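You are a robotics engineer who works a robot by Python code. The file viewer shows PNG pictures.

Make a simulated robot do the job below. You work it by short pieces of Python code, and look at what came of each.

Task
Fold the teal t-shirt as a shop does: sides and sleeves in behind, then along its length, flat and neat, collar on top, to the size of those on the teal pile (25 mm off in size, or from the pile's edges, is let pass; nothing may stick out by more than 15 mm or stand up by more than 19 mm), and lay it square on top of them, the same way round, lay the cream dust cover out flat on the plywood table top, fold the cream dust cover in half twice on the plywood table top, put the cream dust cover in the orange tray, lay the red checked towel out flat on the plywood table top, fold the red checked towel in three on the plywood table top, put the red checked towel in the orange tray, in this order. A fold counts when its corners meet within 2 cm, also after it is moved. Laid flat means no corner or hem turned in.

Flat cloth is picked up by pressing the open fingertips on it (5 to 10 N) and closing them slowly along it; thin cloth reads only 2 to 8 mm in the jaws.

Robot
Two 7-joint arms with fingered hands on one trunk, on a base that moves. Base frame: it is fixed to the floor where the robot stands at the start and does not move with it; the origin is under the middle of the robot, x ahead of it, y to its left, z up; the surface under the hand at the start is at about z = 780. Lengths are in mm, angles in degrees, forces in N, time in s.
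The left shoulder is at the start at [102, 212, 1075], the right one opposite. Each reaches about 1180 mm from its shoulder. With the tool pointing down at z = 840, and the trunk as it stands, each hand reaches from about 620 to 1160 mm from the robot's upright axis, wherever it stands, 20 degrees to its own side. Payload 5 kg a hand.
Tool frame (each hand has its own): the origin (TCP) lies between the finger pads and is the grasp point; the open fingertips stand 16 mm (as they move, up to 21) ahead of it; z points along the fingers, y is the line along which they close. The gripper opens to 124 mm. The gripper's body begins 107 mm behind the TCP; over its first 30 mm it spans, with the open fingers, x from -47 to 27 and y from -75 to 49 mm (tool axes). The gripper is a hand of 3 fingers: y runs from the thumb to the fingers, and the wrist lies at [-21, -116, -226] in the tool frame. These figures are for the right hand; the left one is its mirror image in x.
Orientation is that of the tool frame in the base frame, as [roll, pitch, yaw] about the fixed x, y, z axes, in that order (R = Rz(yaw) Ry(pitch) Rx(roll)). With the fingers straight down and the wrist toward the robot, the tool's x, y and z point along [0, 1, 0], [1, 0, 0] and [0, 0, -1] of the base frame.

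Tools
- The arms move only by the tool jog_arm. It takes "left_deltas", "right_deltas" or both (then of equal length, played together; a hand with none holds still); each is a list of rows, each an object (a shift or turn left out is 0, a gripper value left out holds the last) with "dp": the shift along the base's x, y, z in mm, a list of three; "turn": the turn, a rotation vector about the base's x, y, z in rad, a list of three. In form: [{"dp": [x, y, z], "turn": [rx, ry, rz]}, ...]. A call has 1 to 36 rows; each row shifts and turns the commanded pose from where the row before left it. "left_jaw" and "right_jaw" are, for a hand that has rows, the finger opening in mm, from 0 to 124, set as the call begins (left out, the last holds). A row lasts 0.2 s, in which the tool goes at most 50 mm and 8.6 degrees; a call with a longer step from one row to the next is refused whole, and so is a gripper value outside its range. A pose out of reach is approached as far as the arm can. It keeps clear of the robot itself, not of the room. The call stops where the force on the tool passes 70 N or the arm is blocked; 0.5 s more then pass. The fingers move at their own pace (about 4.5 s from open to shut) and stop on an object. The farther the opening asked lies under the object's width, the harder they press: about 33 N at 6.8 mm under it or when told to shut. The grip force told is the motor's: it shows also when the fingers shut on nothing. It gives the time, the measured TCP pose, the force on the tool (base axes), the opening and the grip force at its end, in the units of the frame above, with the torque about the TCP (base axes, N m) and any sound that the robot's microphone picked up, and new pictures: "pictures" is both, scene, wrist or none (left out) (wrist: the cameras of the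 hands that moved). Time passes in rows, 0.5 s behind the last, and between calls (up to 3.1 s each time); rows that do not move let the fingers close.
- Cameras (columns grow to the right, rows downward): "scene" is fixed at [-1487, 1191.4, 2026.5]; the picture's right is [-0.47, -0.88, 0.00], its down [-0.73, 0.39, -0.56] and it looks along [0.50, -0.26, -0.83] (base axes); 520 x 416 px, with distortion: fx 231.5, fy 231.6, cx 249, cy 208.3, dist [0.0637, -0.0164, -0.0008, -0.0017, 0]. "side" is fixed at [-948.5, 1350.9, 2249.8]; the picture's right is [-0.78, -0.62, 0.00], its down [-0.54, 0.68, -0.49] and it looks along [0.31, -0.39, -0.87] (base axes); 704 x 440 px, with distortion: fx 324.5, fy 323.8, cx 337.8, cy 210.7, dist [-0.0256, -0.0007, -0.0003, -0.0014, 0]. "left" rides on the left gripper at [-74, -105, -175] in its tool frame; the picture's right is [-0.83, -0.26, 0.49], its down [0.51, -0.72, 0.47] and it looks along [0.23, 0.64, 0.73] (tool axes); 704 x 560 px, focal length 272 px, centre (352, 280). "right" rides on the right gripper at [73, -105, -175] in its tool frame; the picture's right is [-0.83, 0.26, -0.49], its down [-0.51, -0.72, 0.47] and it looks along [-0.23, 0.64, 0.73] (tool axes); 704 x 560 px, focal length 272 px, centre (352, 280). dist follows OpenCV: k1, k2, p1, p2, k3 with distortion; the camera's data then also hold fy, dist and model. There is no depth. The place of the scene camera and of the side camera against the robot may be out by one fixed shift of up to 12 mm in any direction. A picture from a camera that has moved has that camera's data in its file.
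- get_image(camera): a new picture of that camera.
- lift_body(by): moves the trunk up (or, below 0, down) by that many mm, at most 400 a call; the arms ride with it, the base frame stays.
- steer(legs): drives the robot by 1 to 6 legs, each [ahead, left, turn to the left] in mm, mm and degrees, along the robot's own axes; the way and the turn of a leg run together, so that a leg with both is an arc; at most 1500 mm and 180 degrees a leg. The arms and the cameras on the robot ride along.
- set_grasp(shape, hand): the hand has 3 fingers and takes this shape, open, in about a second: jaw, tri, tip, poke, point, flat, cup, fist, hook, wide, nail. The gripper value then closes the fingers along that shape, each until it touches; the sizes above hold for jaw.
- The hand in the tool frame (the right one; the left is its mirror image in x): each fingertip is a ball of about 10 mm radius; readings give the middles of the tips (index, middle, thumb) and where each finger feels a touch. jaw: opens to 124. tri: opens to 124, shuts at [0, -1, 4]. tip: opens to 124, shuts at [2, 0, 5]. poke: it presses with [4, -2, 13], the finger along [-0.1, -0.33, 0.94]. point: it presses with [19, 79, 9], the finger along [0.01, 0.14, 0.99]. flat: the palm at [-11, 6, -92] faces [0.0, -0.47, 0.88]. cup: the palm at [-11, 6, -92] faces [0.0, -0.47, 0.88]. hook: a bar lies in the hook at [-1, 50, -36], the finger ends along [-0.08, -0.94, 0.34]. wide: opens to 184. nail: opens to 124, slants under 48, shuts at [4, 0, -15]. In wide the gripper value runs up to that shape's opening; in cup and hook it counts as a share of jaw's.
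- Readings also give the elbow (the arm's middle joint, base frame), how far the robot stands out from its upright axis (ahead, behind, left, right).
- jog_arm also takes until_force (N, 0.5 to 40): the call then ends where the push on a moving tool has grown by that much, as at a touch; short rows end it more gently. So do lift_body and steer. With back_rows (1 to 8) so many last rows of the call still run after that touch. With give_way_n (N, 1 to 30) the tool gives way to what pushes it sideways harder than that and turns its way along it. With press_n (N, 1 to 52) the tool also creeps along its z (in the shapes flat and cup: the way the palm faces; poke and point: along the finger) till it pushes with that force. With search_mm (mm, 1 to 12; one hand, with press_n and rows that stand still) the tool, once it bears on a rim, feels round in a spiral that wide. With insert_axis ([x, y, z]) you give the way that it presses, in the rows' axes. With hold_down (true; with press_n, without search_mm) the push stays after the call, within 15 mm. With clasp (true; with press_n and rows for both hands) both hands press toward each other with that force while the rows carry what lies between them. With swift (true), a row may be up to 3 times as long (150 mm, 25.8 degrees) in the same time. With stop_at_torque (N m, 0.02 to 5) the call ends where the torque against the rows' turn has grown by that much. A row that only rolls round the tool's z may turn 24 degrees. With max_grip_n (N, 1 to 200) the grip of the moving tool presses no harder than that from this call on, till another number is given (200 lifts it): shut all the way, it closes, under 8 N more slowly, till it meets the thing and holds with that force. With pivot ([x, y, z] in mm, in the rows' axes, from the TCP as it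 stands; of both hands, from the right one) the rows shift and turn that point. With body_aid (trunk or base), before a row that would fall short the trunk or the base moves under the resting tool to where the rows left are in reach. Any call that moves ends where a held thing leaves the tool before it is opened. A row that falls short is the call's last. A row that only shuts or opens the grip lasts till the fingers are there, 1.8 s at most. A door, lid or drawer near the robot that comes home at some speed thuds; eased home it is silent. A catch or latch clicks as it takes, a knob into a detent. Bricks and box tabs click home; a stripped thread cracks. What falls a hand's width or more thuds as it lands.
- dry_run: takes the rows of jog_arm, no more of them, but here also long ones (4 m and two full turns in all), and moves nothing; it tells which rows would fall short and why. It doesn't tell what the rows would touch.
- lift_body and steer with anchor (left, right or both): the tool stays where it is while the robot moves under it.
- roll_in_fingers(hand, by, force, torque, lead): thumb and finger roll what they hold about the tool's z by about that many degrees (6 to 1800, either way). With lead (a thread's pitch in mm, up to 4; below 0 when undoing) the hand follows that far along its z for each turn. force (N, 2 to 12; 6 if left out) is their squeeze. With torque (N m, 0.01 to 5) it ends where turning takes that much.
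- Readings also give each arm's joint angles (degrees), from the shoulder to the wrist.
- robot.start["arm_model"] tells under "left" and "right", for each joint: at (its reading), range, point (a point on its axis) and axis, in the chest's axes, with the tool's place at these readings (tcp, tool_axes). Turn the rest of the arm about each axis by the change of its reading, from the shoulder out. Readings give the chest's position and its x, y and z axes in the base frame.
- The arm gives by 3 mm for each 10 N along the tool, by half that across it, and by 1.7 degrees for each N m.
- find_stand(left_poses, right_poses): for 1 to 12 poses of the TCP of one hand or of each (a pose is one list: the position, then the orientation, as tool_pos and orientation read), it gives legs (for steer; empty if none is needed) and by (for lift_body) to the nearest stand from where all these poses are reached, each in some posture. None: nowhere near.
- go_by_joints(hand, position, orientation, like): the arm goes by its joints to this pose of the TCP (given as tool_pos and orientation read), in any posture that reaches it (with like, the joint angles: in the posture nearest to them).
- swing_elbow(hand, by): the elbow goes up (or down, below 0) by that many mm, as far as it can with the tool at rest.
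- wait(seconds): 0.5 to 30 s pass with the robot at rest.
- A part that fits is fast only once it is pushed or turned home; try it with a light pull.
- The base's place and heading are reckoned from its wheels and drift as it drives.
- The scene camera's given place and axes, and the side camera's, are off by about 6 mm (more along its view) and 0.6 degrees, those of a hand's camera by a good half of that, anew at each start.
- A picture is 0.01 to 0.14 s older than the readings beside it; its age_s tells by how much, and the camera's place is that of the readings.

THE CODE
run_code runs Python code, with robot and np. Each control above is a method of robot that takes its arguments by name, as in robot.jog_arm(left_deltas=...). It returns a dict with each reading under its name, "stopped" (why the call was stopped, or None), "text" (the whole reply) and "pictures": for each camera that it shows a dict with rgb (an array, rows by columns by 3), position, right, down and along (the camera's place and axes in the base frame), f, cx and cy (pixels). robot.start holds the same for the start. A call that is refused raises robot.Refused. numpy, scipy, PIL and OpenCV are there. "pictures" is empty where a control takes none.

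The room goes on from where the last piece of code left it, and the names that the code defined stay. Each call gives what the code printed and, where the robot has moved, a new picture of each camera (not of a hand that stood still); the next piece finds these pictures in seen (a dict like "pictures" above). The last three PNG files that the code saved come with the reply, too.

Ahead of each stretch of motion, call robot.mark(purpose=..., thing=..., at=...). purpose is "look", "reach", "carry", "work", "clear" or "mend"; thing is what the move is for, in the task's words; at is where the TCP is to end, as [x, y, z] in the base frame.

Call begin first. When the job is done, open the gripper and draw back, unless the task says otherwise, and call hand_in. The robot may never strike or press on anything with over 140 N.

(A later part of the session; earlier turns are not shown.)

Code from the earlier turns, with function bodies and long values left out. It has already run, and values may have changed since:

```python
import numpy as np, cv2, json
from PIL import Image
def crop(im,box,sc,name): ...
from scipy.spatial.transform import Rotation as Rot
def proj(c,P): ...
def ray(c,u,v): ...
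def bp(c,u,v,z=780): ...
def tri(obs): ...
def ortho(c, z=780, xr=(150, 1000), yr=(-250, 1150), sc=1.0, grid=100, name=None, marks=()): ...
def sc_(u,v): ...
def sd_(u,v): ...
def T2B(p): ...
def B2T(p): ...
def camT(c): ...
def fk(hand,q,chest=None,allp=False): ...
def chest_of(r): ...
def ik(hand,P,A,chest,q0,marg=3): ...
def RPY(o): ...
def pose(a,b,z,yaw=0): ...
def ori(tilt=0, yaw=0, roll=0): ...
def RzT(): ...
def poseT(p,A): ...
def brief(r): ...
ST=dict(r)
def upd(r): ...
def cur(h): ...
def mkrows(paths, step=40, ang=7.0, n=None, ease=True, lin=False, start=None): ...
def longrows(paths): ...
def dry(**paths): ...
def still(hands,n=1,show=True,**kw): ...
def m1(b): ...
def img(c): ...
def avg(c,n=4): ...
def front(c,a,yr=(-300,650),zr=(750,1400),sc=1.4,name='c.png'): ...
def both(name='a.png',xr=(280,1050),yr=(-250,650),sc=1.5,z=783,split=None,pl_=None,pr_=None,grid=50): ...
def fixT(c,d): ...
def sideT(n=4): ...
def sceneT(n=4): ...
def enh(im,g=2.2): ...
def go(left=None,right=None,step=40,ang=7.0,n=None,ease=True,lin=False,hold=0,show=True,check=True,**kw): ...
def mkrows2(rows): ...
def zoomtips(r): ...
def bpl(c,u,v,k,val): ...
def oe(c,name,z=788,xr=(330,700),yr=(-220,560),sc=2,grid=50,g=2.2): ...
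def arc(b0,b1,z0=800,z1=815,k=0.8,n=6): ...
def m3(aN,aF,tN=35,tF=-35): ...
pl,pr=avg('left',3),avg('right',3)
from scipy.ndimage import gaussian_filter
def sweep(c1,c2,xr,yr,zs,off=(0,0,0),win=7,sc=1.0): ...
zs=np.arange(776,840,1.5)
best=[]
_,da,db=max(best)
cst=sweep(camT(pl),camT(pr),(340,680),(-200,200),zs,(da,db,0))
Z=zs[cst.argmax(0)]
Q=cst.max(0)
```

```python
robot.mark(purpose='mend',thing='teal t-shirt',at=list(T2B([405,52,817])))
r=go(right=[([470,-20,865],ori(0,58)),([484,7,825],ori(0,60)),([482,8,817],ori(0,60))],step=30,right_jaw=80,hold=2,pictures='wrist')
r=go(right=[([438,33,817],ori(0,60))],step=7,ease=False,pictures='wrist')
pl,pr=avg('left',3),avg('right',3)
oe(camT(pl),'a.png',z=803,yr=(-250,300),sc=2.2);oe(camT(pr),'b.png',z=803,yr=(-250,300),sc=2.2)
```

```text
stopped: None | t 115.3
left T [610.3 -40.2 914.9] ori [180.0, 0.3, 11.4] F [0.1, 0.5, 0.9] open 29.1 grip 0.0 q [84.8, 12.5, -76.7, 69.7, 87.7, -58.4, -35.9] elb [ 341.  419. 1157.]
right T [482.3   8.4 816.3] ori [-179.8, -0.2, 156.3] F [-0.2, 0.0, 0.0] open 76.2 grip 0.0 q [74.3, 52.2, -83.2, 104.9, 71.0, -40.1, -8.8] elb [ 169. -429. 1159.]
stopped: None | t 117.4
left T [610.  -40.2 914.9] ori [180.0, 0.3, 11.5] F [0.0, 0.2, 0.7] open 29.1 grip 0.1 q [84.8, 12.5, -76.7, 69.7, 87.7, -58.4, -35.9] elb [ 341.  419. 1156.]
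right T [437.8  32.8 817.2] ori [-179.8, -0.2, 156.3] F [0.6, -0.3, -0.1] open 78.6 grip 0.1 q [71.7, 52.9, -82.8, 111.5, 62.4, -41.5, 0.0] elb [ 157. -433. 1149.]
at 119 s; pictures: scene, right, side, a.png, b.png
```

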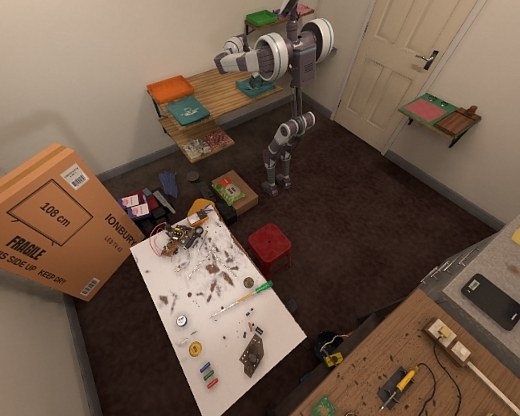

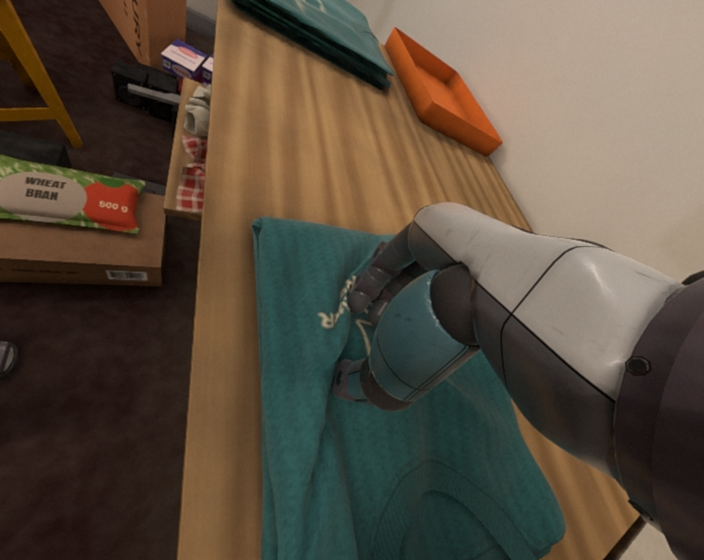

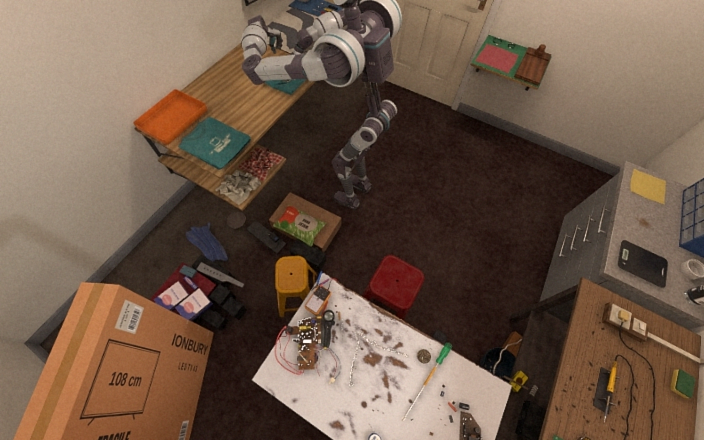

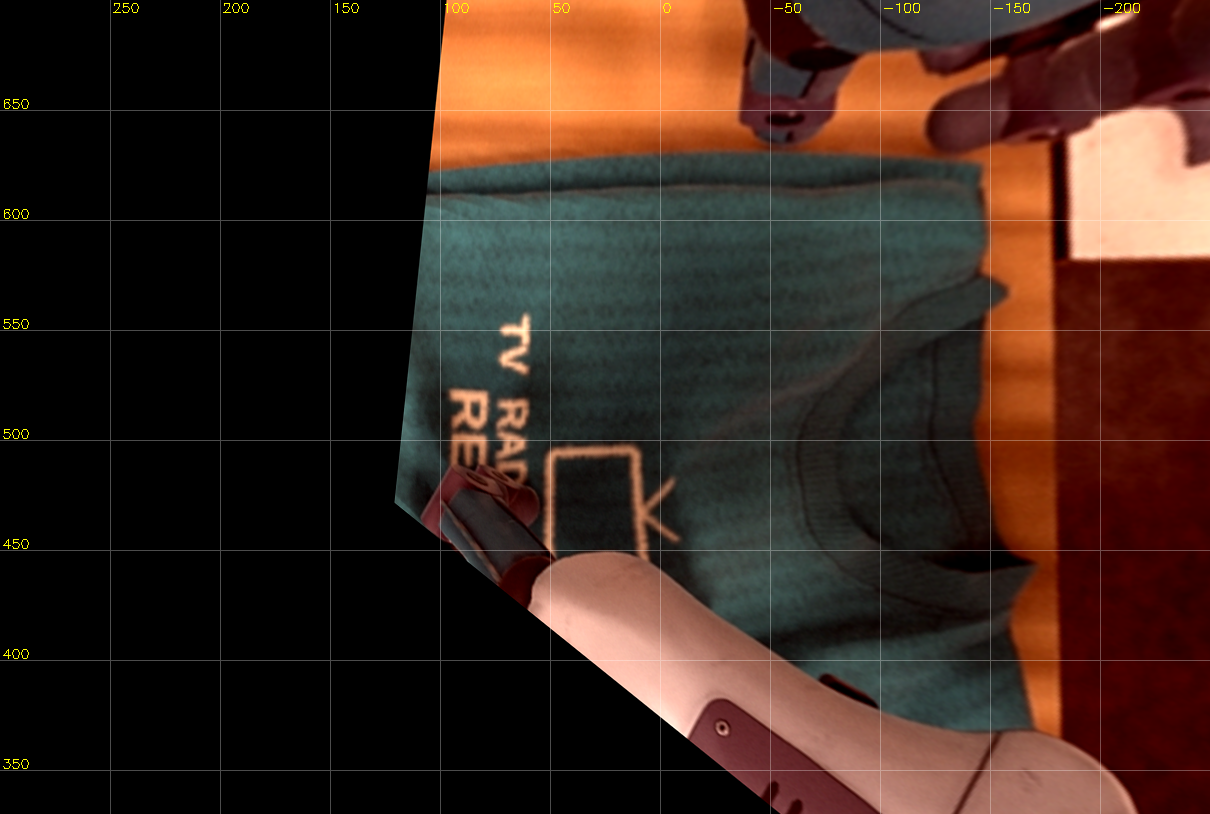

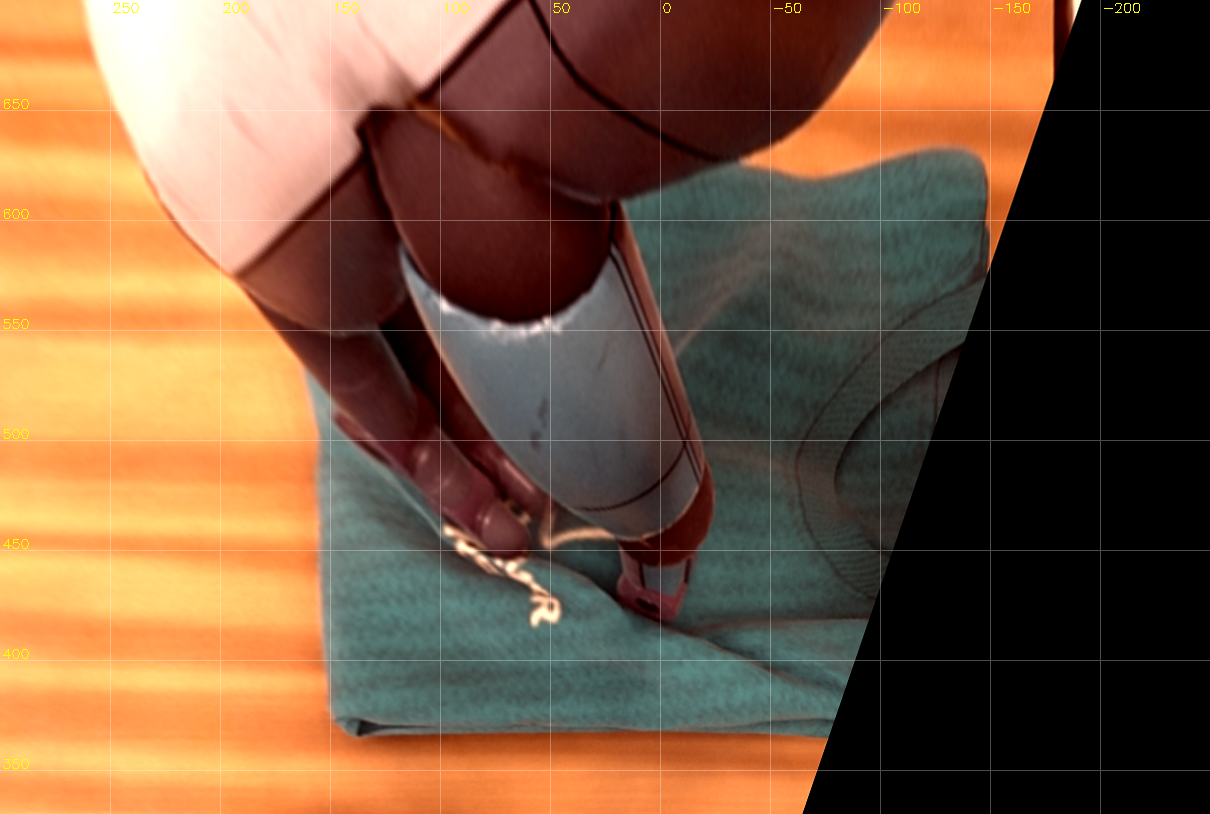

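```python
robot.mark(purpose='mend',thing='teal t-shirt',at=list(T2B([386,50,812])))
r=go(right=[([440,32,848],ori(0,62)),([392,48,850],ori(0,86)),([386,50,822],ori(0,90))],left=[([600,-20,880],ori(0,-88)),([580,10,850],ori(0,-90)),([577,12,828],ori(0,-90))],step=22,right_jaw=100,left_jaw=118,hold=7)
r=still(['right'],12,press_n=4,hold_down=True,pictures='wrist')
pl,pr=avg('left',3),avg('right',3)
oe(camT(pl),'a.png',z=803,yr=(-250,300),sc=2.2);oe(camT(pr),'b.png',z=803,yr=(-250,300),sc=2.2)
```

```text
stopped: None | t 122.5
left T [576.8  12.3 828.2] ori [179.9, 0.0, 6.2] F [0.3, 0.1, 0.4] open 117.0 grip 0.0 q [78.3, 17.6, -77.5, 72.6, 88.5, -56.2, -45.7] elb [ 311.  461. 1111.]
right T [386.   50.  822.5] ori [179.8, 0.2, -173.5] F [0.1, 0.1, -0.2] open 99.6 grip 0.0 q [75.1, 51.7, -86.1, 110.8, 87.1, -46.3, -40.6] elb [ 173. -427. 1159.]
stopped: None | t 125.1
left T [576.7  12.3 828.3] ori [179.9, 0.0, 6.2] F [0.1, 0.1, 0.3] open 117.0 grip 0.1 q [78.2, 17.6, -77.5, 72.6, 88.5, -56.2, -45.7] elb [ 311.  461. 1111.]
right T [386.7  50.5 806.9] ori [179.8, 0.3, -173.5] F [0.1, -0.1, 1.8] open 99.6 grip 0.0 q [74.0, 51.1, -86.3, 109.5, 86.7, -45.5, -41.6] elb [ 173. -422. 1152.]
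at 125 s; pictures: scene, right, left, side, a.png, b.png
```

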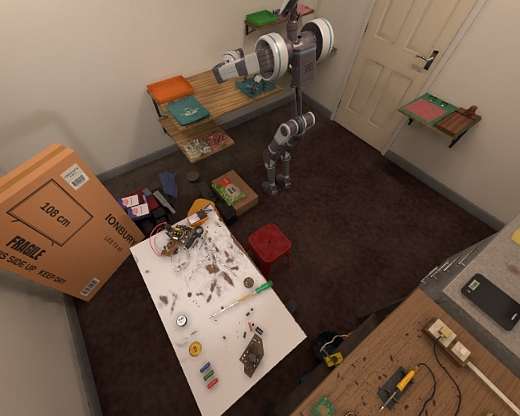

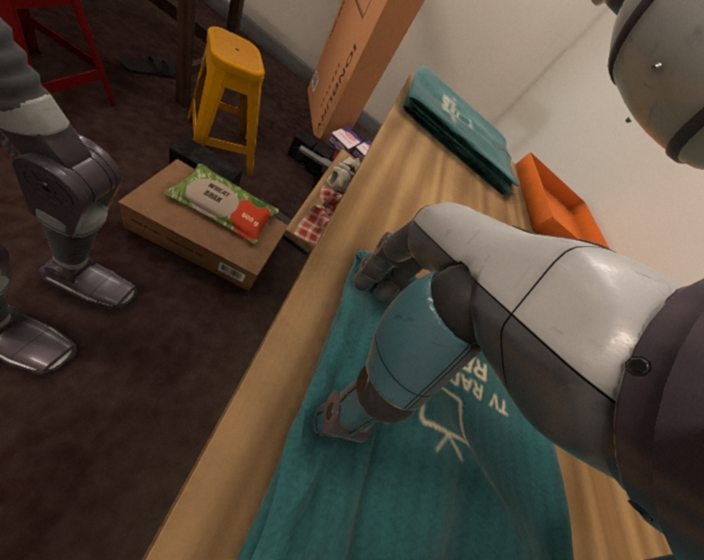

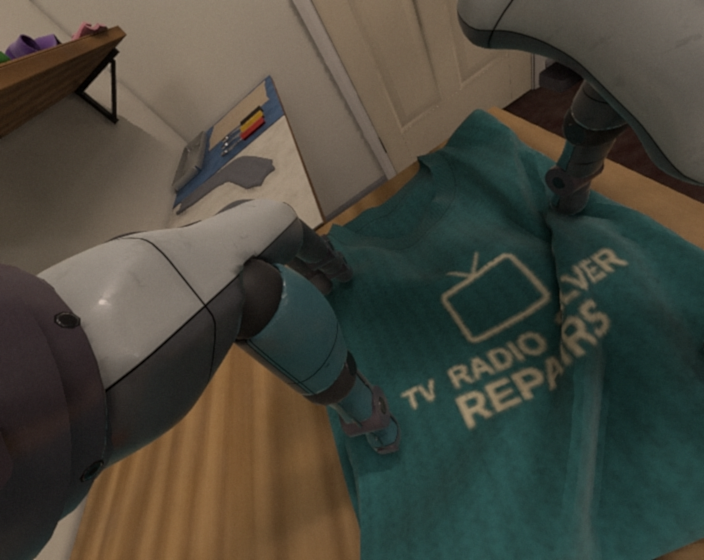

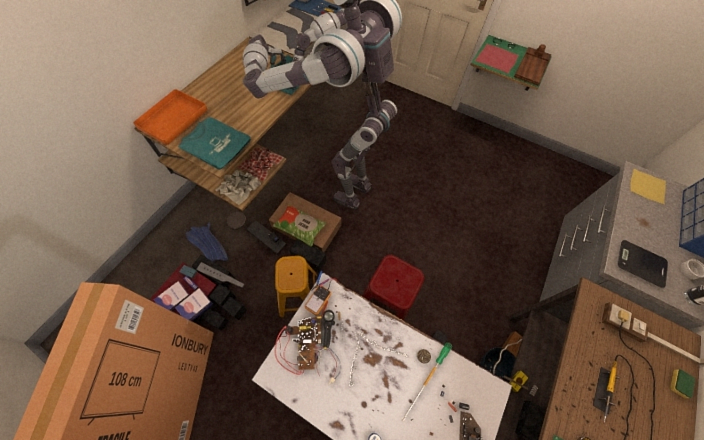

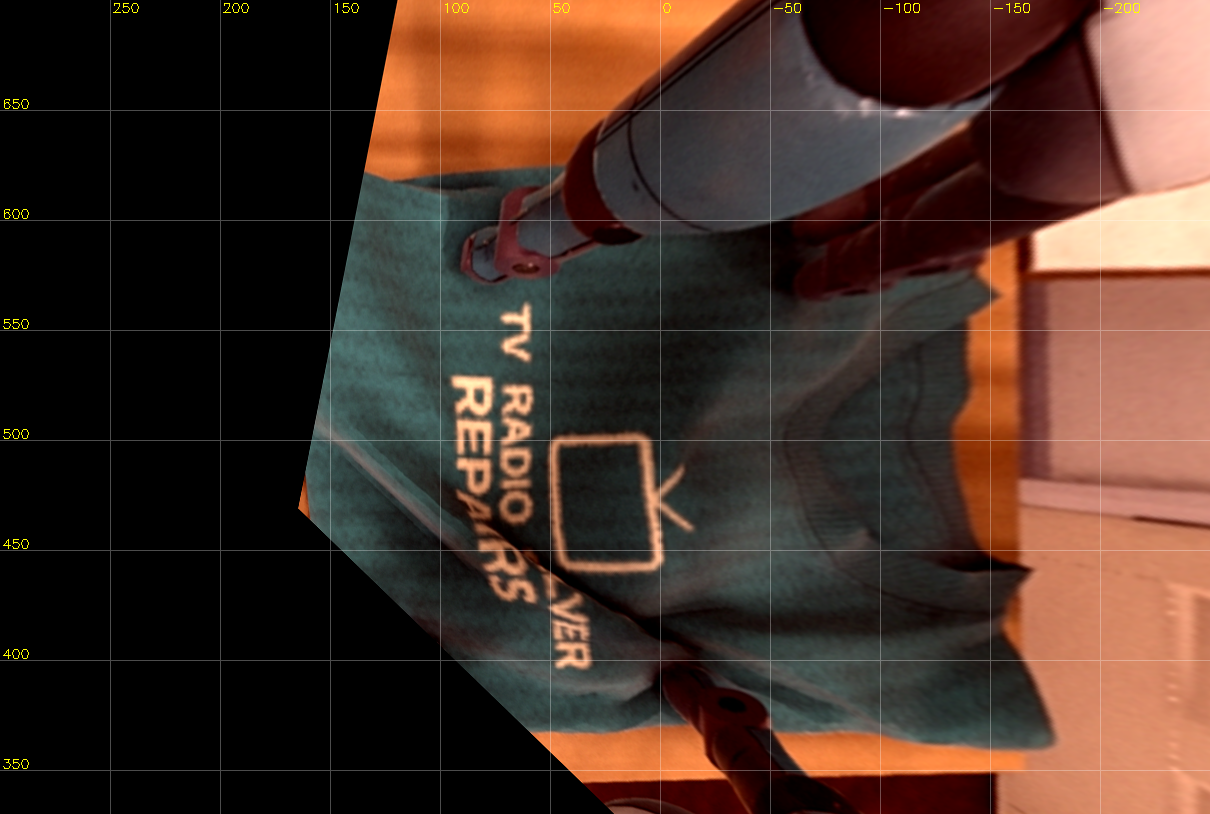

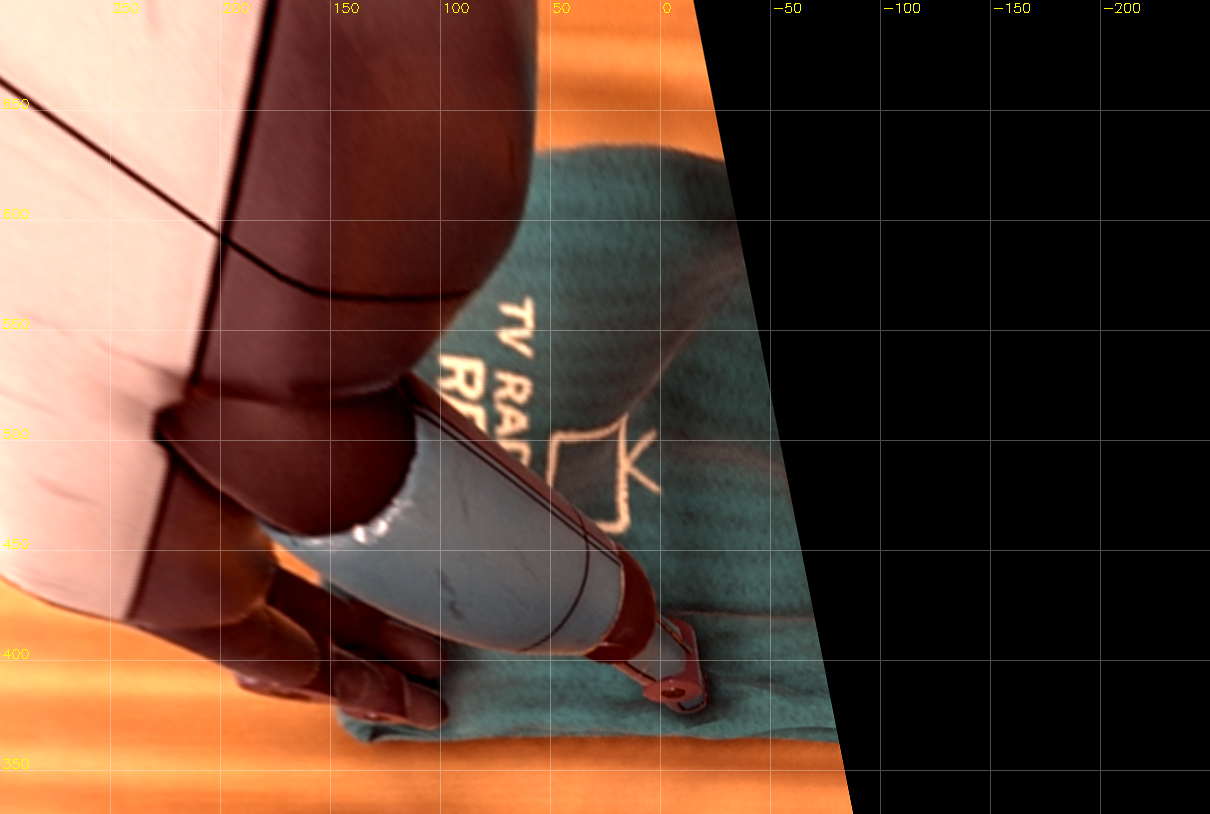

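```python
r=go(left=[([577,12,811],ori(0,-90)),([600,3,811],ori(0,-90))],step=4,lin=True,ease=False,hold=2,pictures='wrist')
pl,pr=avg('left',3),avg('right',3)
oe(camT(pl),'a.png',z=803,yr=(-250,300),sc=2.2);oe(camT(pr),'b.png',z=803,yr=(-250,300),sc=2.2)
```

```text
stopped: None | t 128.2
left T [600.3   2.8 811.1] ori [179.8, 0.0, 6.2] F [-0.4, 0.4, 0.8] open 115.5 grip 0.2 q [77.8, 13.9, -76.3, 65.1, 89.7, -56.7, -50.5] elb [ 315.  431. 1105.]
right T [386.2  50.7 805.1] ori [179.7, 0.3, -173.5] F [-0.1, 0.9, 2.7] open 87.9 grip 1.3 q [73.8, 51.0, -86.2, 109.4, 86.6, -45.3, -41.8] elb [ 173. -423. 1150.]
at 131 s; pictures: scene, right, left, side, a.png, b.png
```

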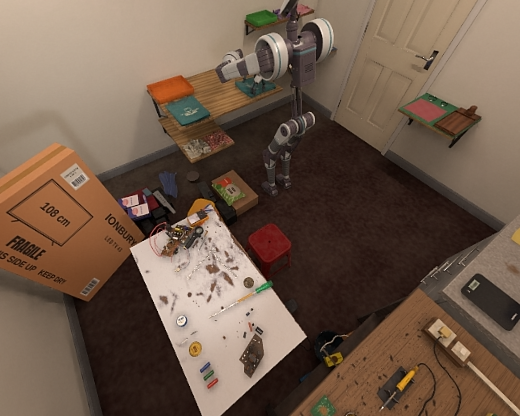

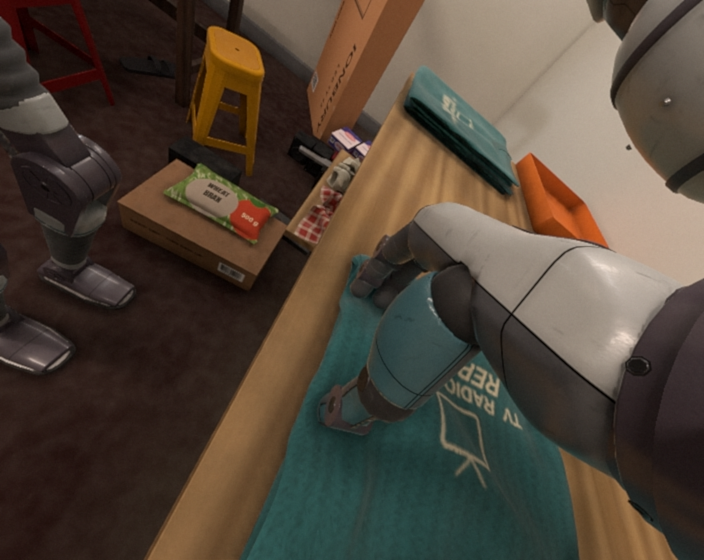

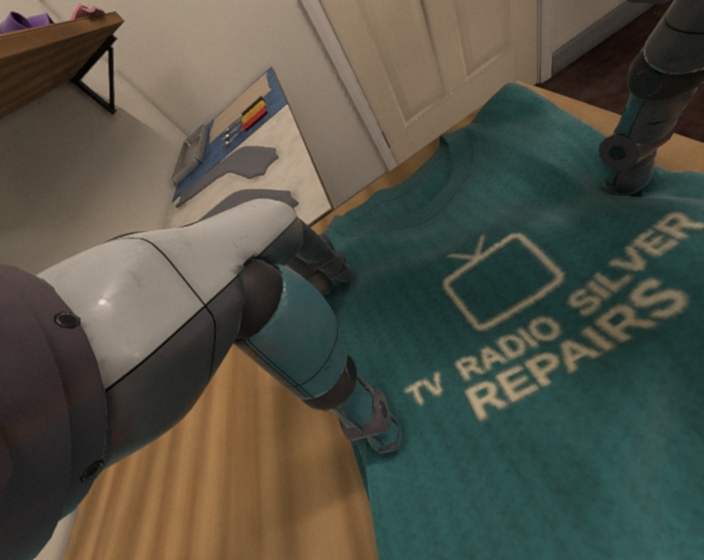

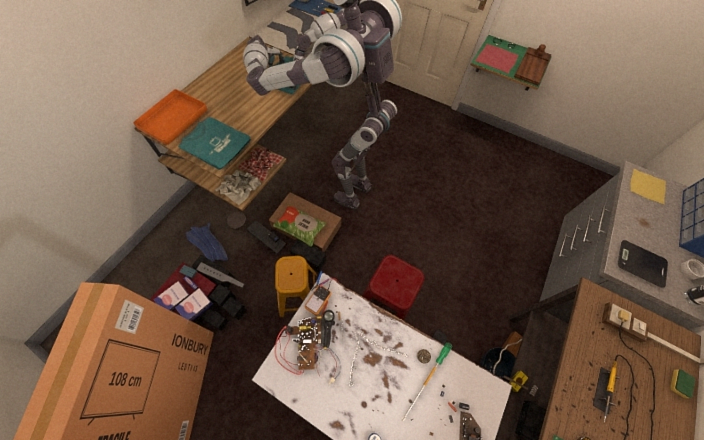

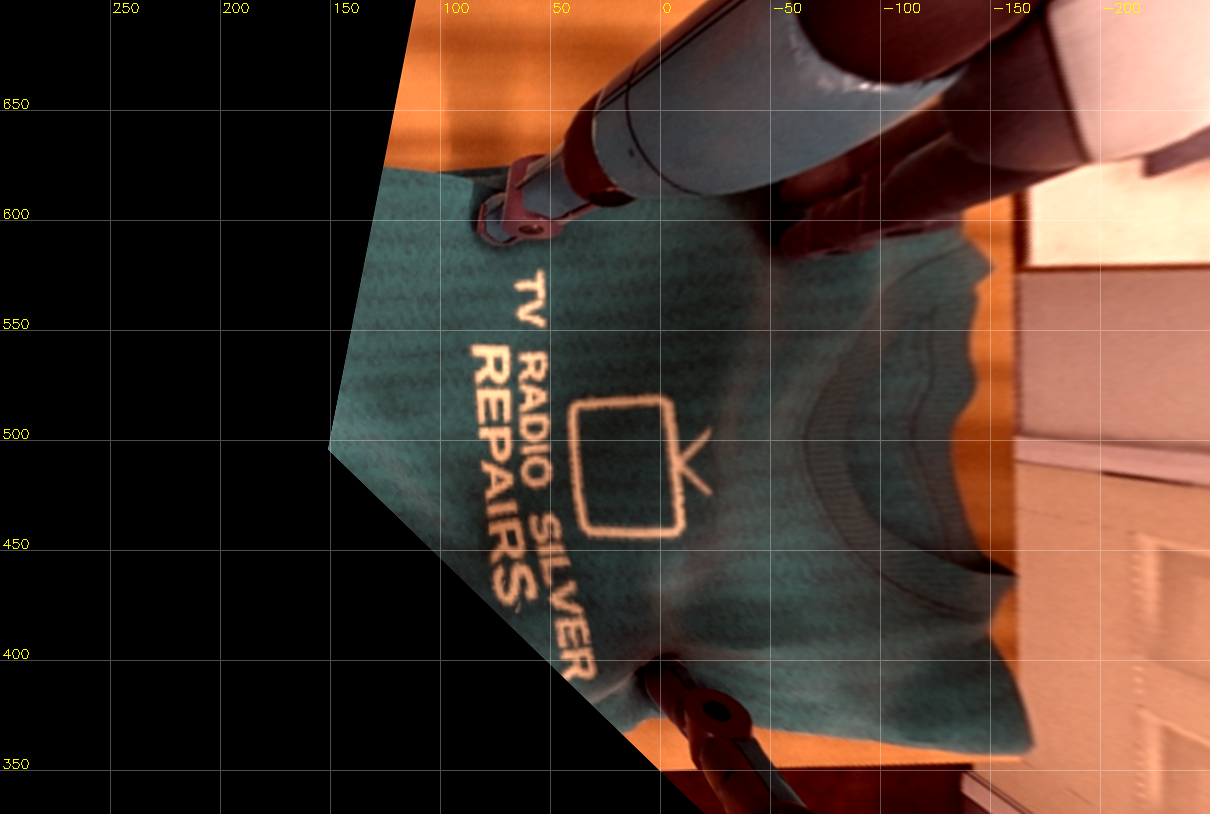

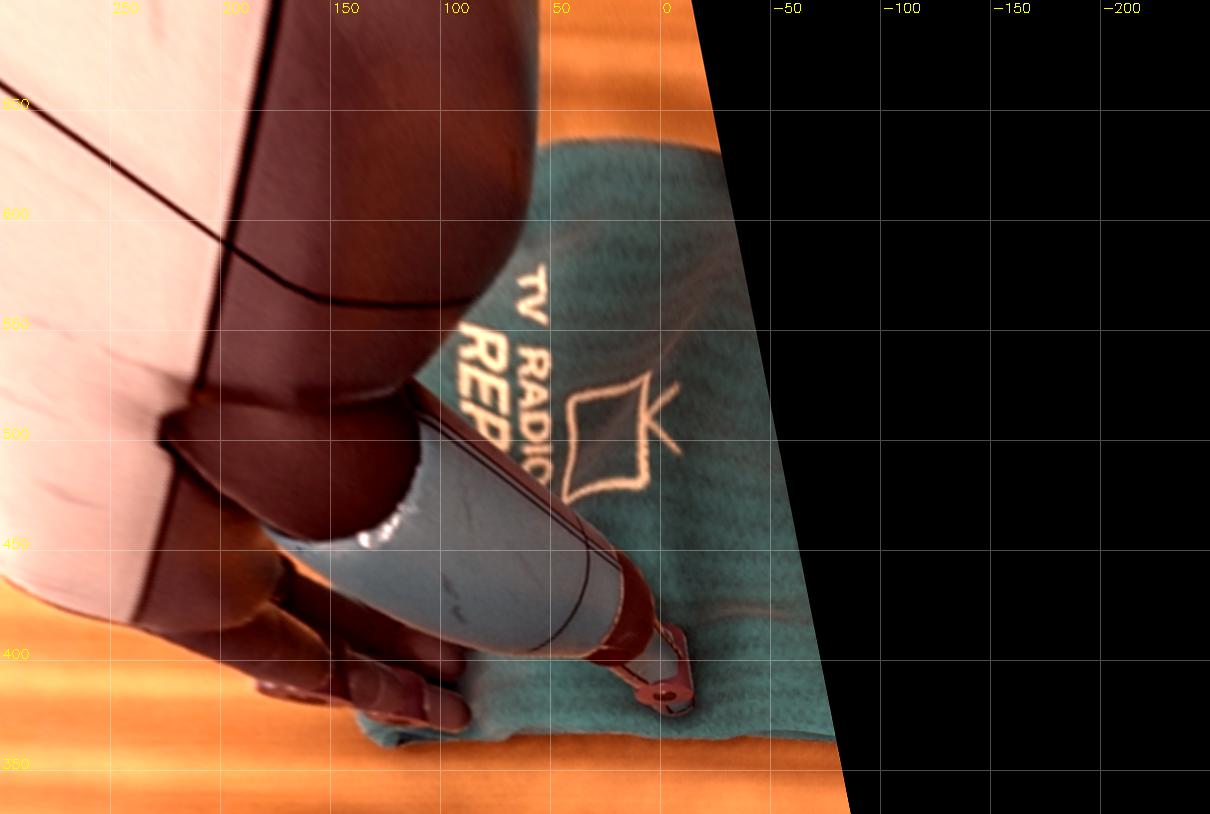

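```python
robot.mark(purpose='reach',thing='teal t-shirt',at=list(T2B([605,-120,810])))
r=go(left=[([601,3,840],ori(0,-90)),([615,-20,915],ori(0,-85))],right=[([386,50,838],ori(0,90)),([390,-130,915],ori(0,60))],step=35,left_jaw=56,right_jaw=56,hold=3,pictures='wrist')
pl,pr=avg('left',3),avg('right',3)
oe(camT(pl),'a.png',z=800,yr=(-250,300),sc=2.2);oe(camT(pr),'b.png',z=800,yr=(-250,300),sc=2.2)
Image.fromarray(enh(cv2.resize(pr['rgb'][140:460,170:480],None,fx=3.6,fy=3.6,interpolation=cv2.INTER_CUBIC),2.0)).save('c.png')
```

```text
stopped: stopped in row 4 (right hand): the held thing left the tool; the commanded pose is now the measured one | t 132.7
left T [6.033e+02 8.000e-01 8.682e+02] ori [-179.6, 0.0, 7.5] F [0.0, 0.3, 0.2] open 61.2 grip 11.6 q [81.8, 15.5, -76.8, 70.0, 89.5, -58.5, -44.0] elb [ 328.  445. 1134.]
right T [386.6  34.6 865.9] ori [179.9, -0.2, 178.3] F [0.0, 0.1, -0.1] open 54.3 grip 0.1 q [76.5, 55.7, -83.7, 116.2, 83.2, -46.6, -28.7] elb [ 156. -448. 1179.]
!! off target {'left': array([-11.7,  20.8, -46.8]), 'right': array([ -3.4, 164.6, -49.1])}
at 133 s; pictures: scene, right, left, side, a.png, b.png, c.png
```

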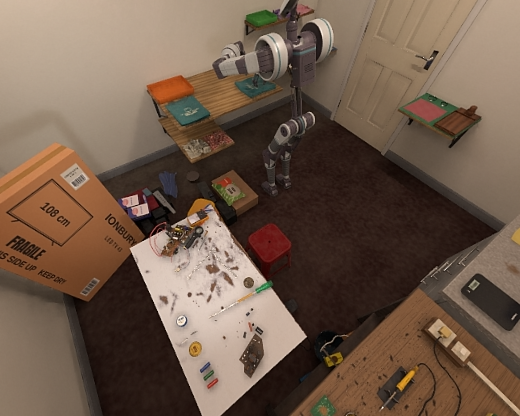

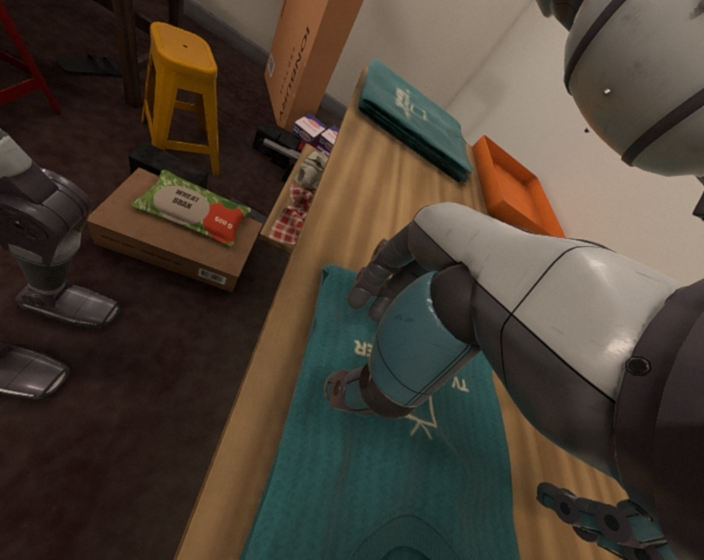

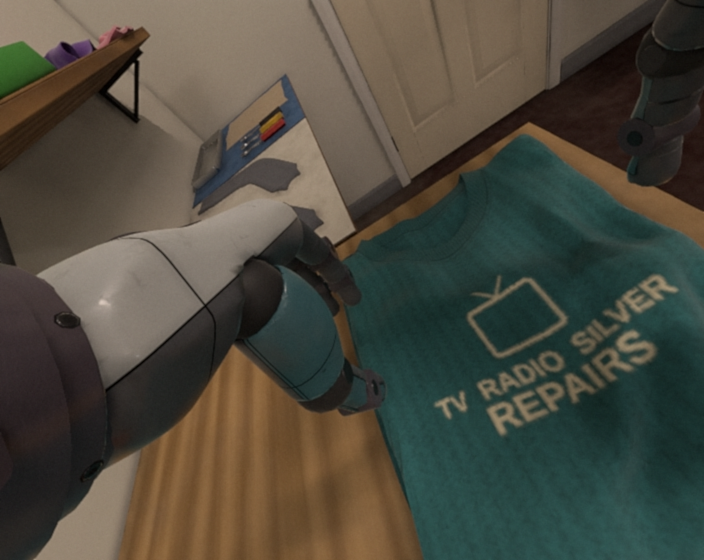

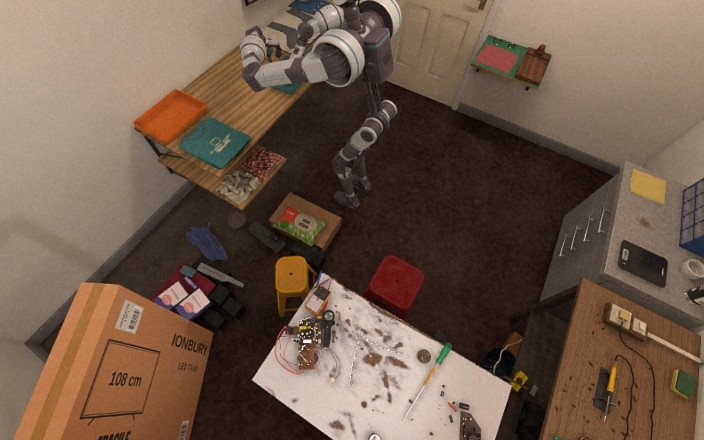

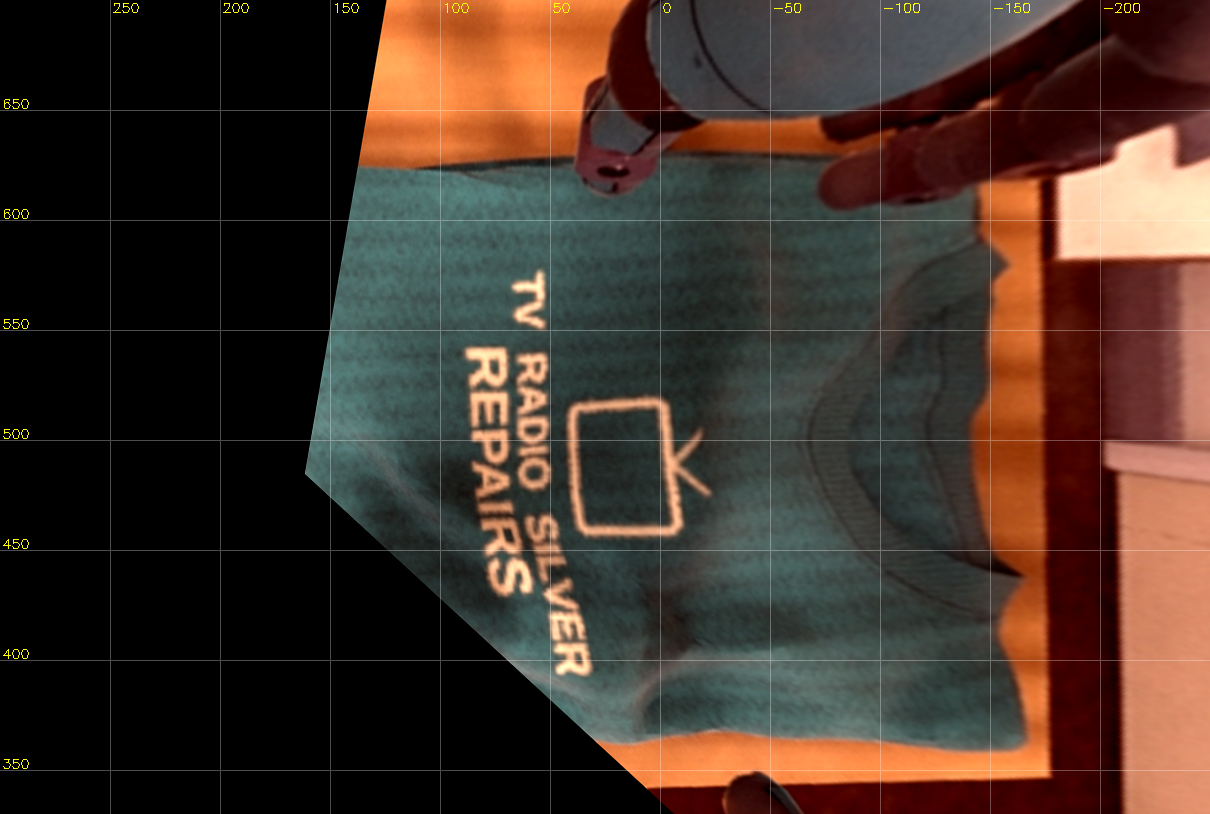

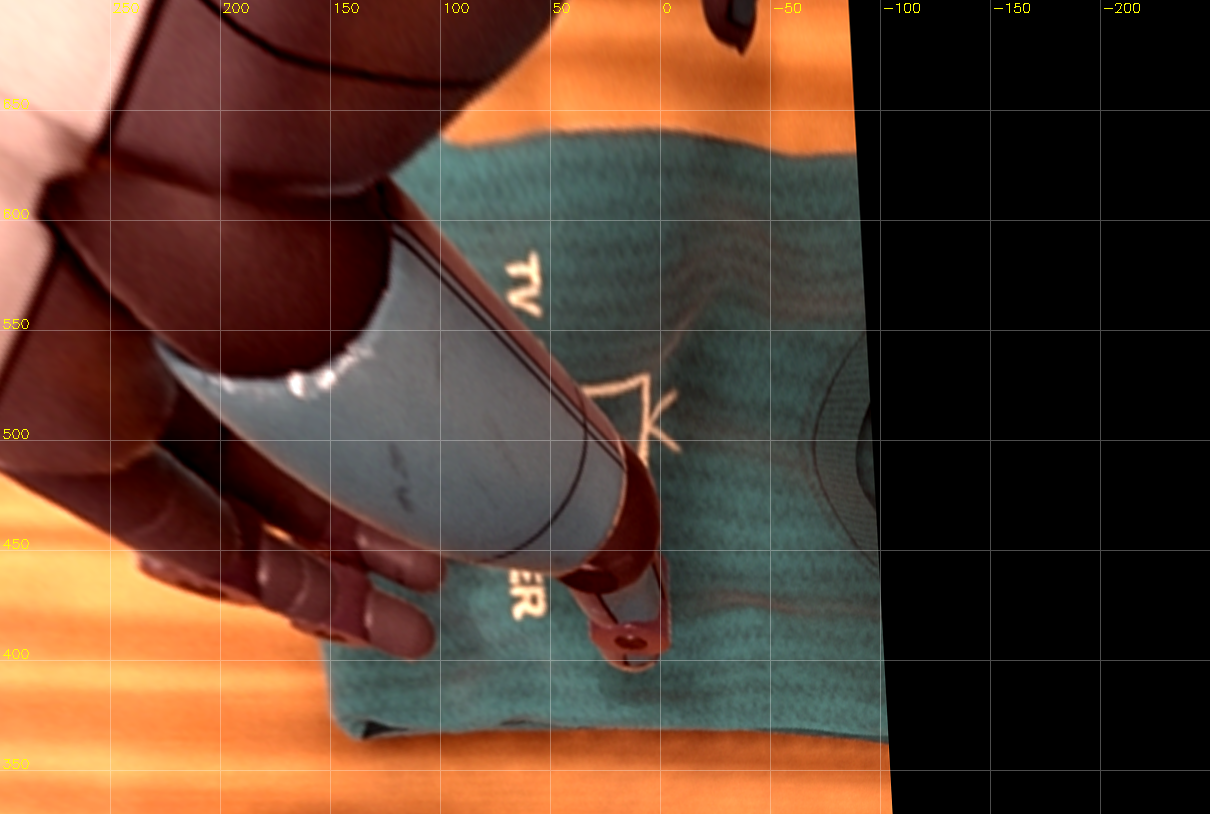

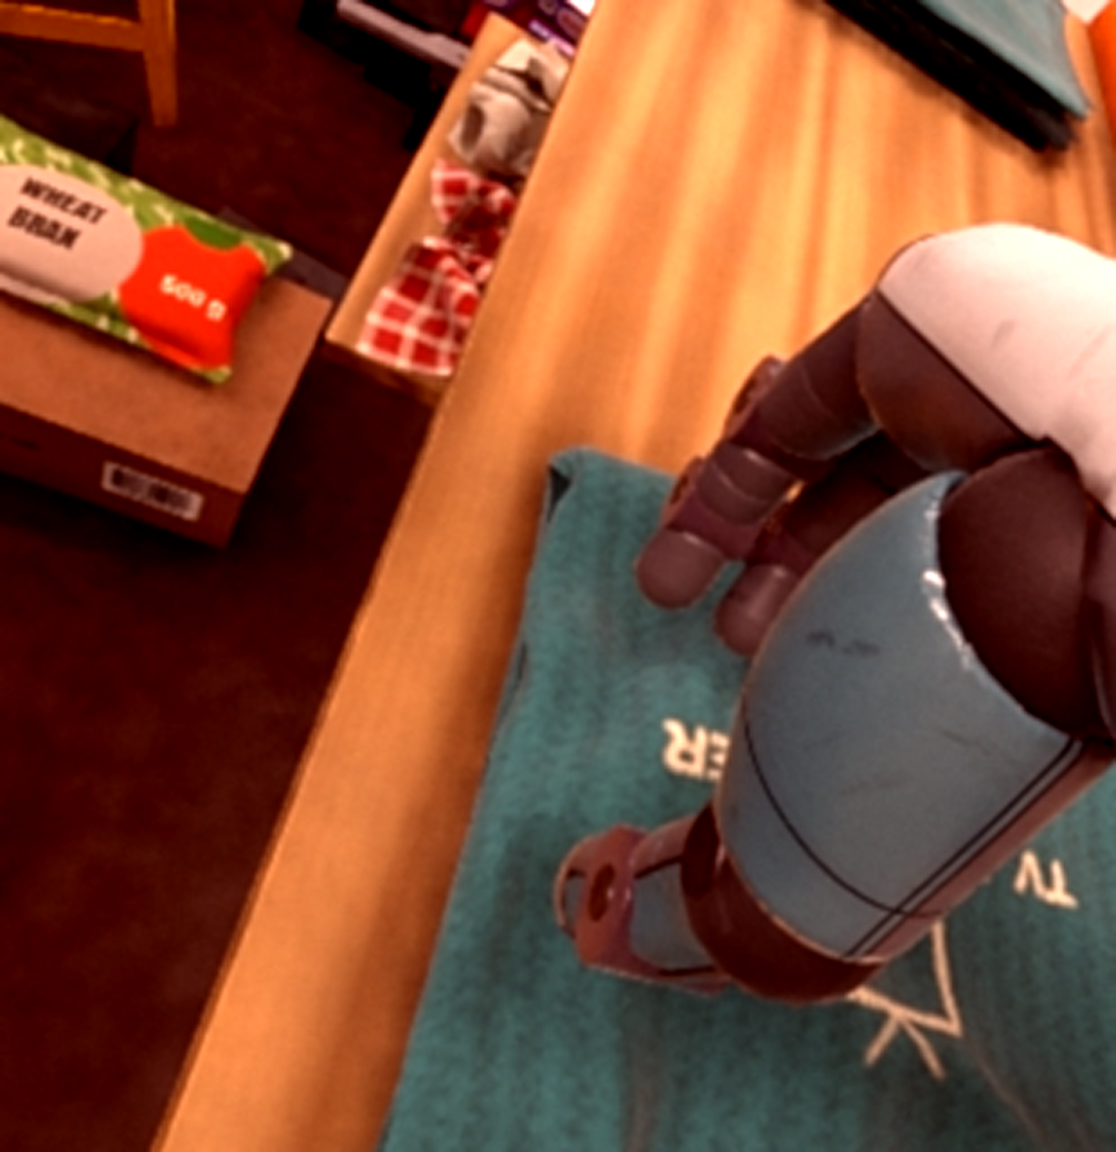

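```python
print('box bottom near shelf',bpl(pr,232.5,291.4,2,0),' top',bpl(pr,238,277,2,130),' other bottom',bpl(pr,92,243,2,0),' top far',bpl(pr,262,222,2,130))
print('toes',bpl(pr,117,312,2,10),bpl(pr,67,378,2,10), 'base',B2T([*ST['robot x, y, heading'][:2],0]))
print('shelf corner',bpl(pr,261,234,2,455))
def baseT(): 
    x,y,h=ST['robot x, y, heading']; p=B2T([x,y,0]); return p[0],p[1],h-6.3
def chestT(a,b,hd,lift=250):
    pitch=np.radians(np.interp(lift,[-263,0,250,300],[57,36.7,17.3,13.5])); x=np.interp(lift,[-263,0,250,300],[130,84,22,5])
    Rz=Rot.from_euler('z',hd,degrees=True).as_matrix()
    return np.array([a,b,1085+lift])+Rz@[x,0,0], Rz@Rot.from_euler('y',pitch).as_matrix()
def chain(hand,poses,chest,q0,marg=5):
    q=np.array(q0,float); worst=0; qs=[]
    for p,A in poses:
        q,e=ik(hand,np.array(p,float),A,chest,q,marg); worst=max(worst,e); qs.append(np.round(q))
    return worst,qs
lay=lambda b,yaw:[([330,b,1130],ori(0,yaw)),([470,b,980],ori(0,yaw)),([620,b,845],ori(0,yaw))]
for a0,b0,hd in[(-137,136,45),(-50,150,45),(0,180,45),(0,180,60),(50,180,60),(0,180,30),(-60,190,60),(40,150,75)]:
    ch=chestT(a0,b0,hd)
    wl,ql=chain('left',lay(845,0),ch,ST['left_joint angles']); wr,qr=chain('right',lay(627,180),ch,ST['right_joint angles'])
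    print((a0,b0,hd),round(wl,1),round(wr,1),ql[0],ql[-1],qr[0],qr[-1])
```

```text
box bottom near shelf [252. 488.   0.]  top [252. 481. 130.]  other bottom [-213.  466.    0.]  top far [238. 772. 130.]
toes [-23. 271.  10.] [-21.  65.  10.] base [-137.21817523  135.87811592    0.        ]
shelf corner [271. 435. 455.]
(-137, 136, 45) 43.3 39.3 [ 95.  43. -68.  85.  84. -66.  -6.] [ 90.  -5. -75.   9.  96. -41. -44.] [ 97.  24. -71.  80. 115. -96. -76.] [  91.    7.  -77.    9.  103.  -97. -135.]
(-50, 150, 45) 0.0 0.0 [ 92.  54. -66.  97.  85. -66.  -4.] [ 85.   9. -69.  34.  82. -47. -30.] [ 97.  24. -72.  91. 115. -89. -66.] [  88.   14.  -78.   32.  107.  -96. -120.]
(0, 180, 45) 0.0 0.0 [ 90.  60. -65. 107.  85. -65.  -1.] [ 82.  20. -73.  56.  75. -47. -15.] [ 96.  25. -73. 100. 115. -86. -60.] [  85.   24.  -79.   55.  108.  -91. -108.]
(0, 180, 60) 0.0 0.0 [ 94.  39. -68.  97.  85. -67.  -5.] [ 84.  -4. -73.  35.  80. -48. -31.] [ 95.  44. -71. 109. 115. -82. -56.] [  80.   46.  -75.   69.  111.  -85. -104.]
(50, 180, 60) 0.0 0.0 [ 93.  45. -67. 102.  86. -67.  -6.] [ 83.   6. -75.  51.  77. -48. -23.] [ 95.  41. -72. 112. 114. -79. -50.] [ 79.  47. -76.  76. 111. -81. -98.]
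(0, 180, 30) 0.0 0.0 [ 89.  83. -67. 114.  89. -58.   1.] [ 80.  42. -75.  70.  75. -42.  -4.] [ 97.   7. -74.  90. 114. -90. -65.] [  88.   -1.  -82.   32.  105.  -96. -119.]
(-60, 190, 60) 13.1 0.0 [ 95.  32. -70.  92.  82. -67.  -4.] [ 89. -18. -83.  10. 101. -44. -45.] [ 94.  48. -69. 106. 117. -85. -62.] [  81.   45.  -74.   59.  111.  -90. -111.]
(40, 150, 75) 23.0 0.0 [ 97.  23. -71.  86.  89. -68. -16.] [ 88. -18. -90.  25. 101. -44. -43.] [ 93.  59. -69. 116. 115. -77. -50.] [ 74.  64. -74.  80. 116. -76. -99.]
at 133 s; pictures: none, as the robot has not moved
```

```python
r=go(left=[([606,-104,868],ori(-1,-90))],right=[([392,-108,872],ori(0,90))],step=35,left_jaw=56,right_jaw=56,hold=1,pictures='wrist')
pl,pr=avg('left',3),avg('right',3)
oe(camT(pl),'a.png',z=797,yr=(-250,100),sc=2.6);oe(camT(pr),'b.png',z=797,yr=(-250,100),sc=2.6)
Image.fromarray(enh(cv2.resize(pr['rgb'][260:560,240:600],None,fx=3.2,fy=3.2,interpolation=cv2.INTER_CUBIC),2.0)).save('c.png')
```

```text
stopped: None | t 134.7
left T [ 605.8 -103.6  868.7] ori [-179.2, 0.0, 6.5] F [0.1, 0.4, 0.6] open 55.2 grip 0.0 q [83.3, 3.4, -77.7, 58.7, 88.4, -58.1, -43.9] elb [ 340.  344. 1141.]
right T [ 391.9 -108.1  872.7] ori [180.0, -0.1, -173.7] F [-0.1, 0.2, -0.2] open 54.3 grip 0.0 q [75.0, 66.9, -80.0, 110.4, 103.6, -52.9, -60.0] elb [  87. -499. 1217.]
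at 135 s; pictures: scene, right, left, side, a.png, b.png, c.png
```

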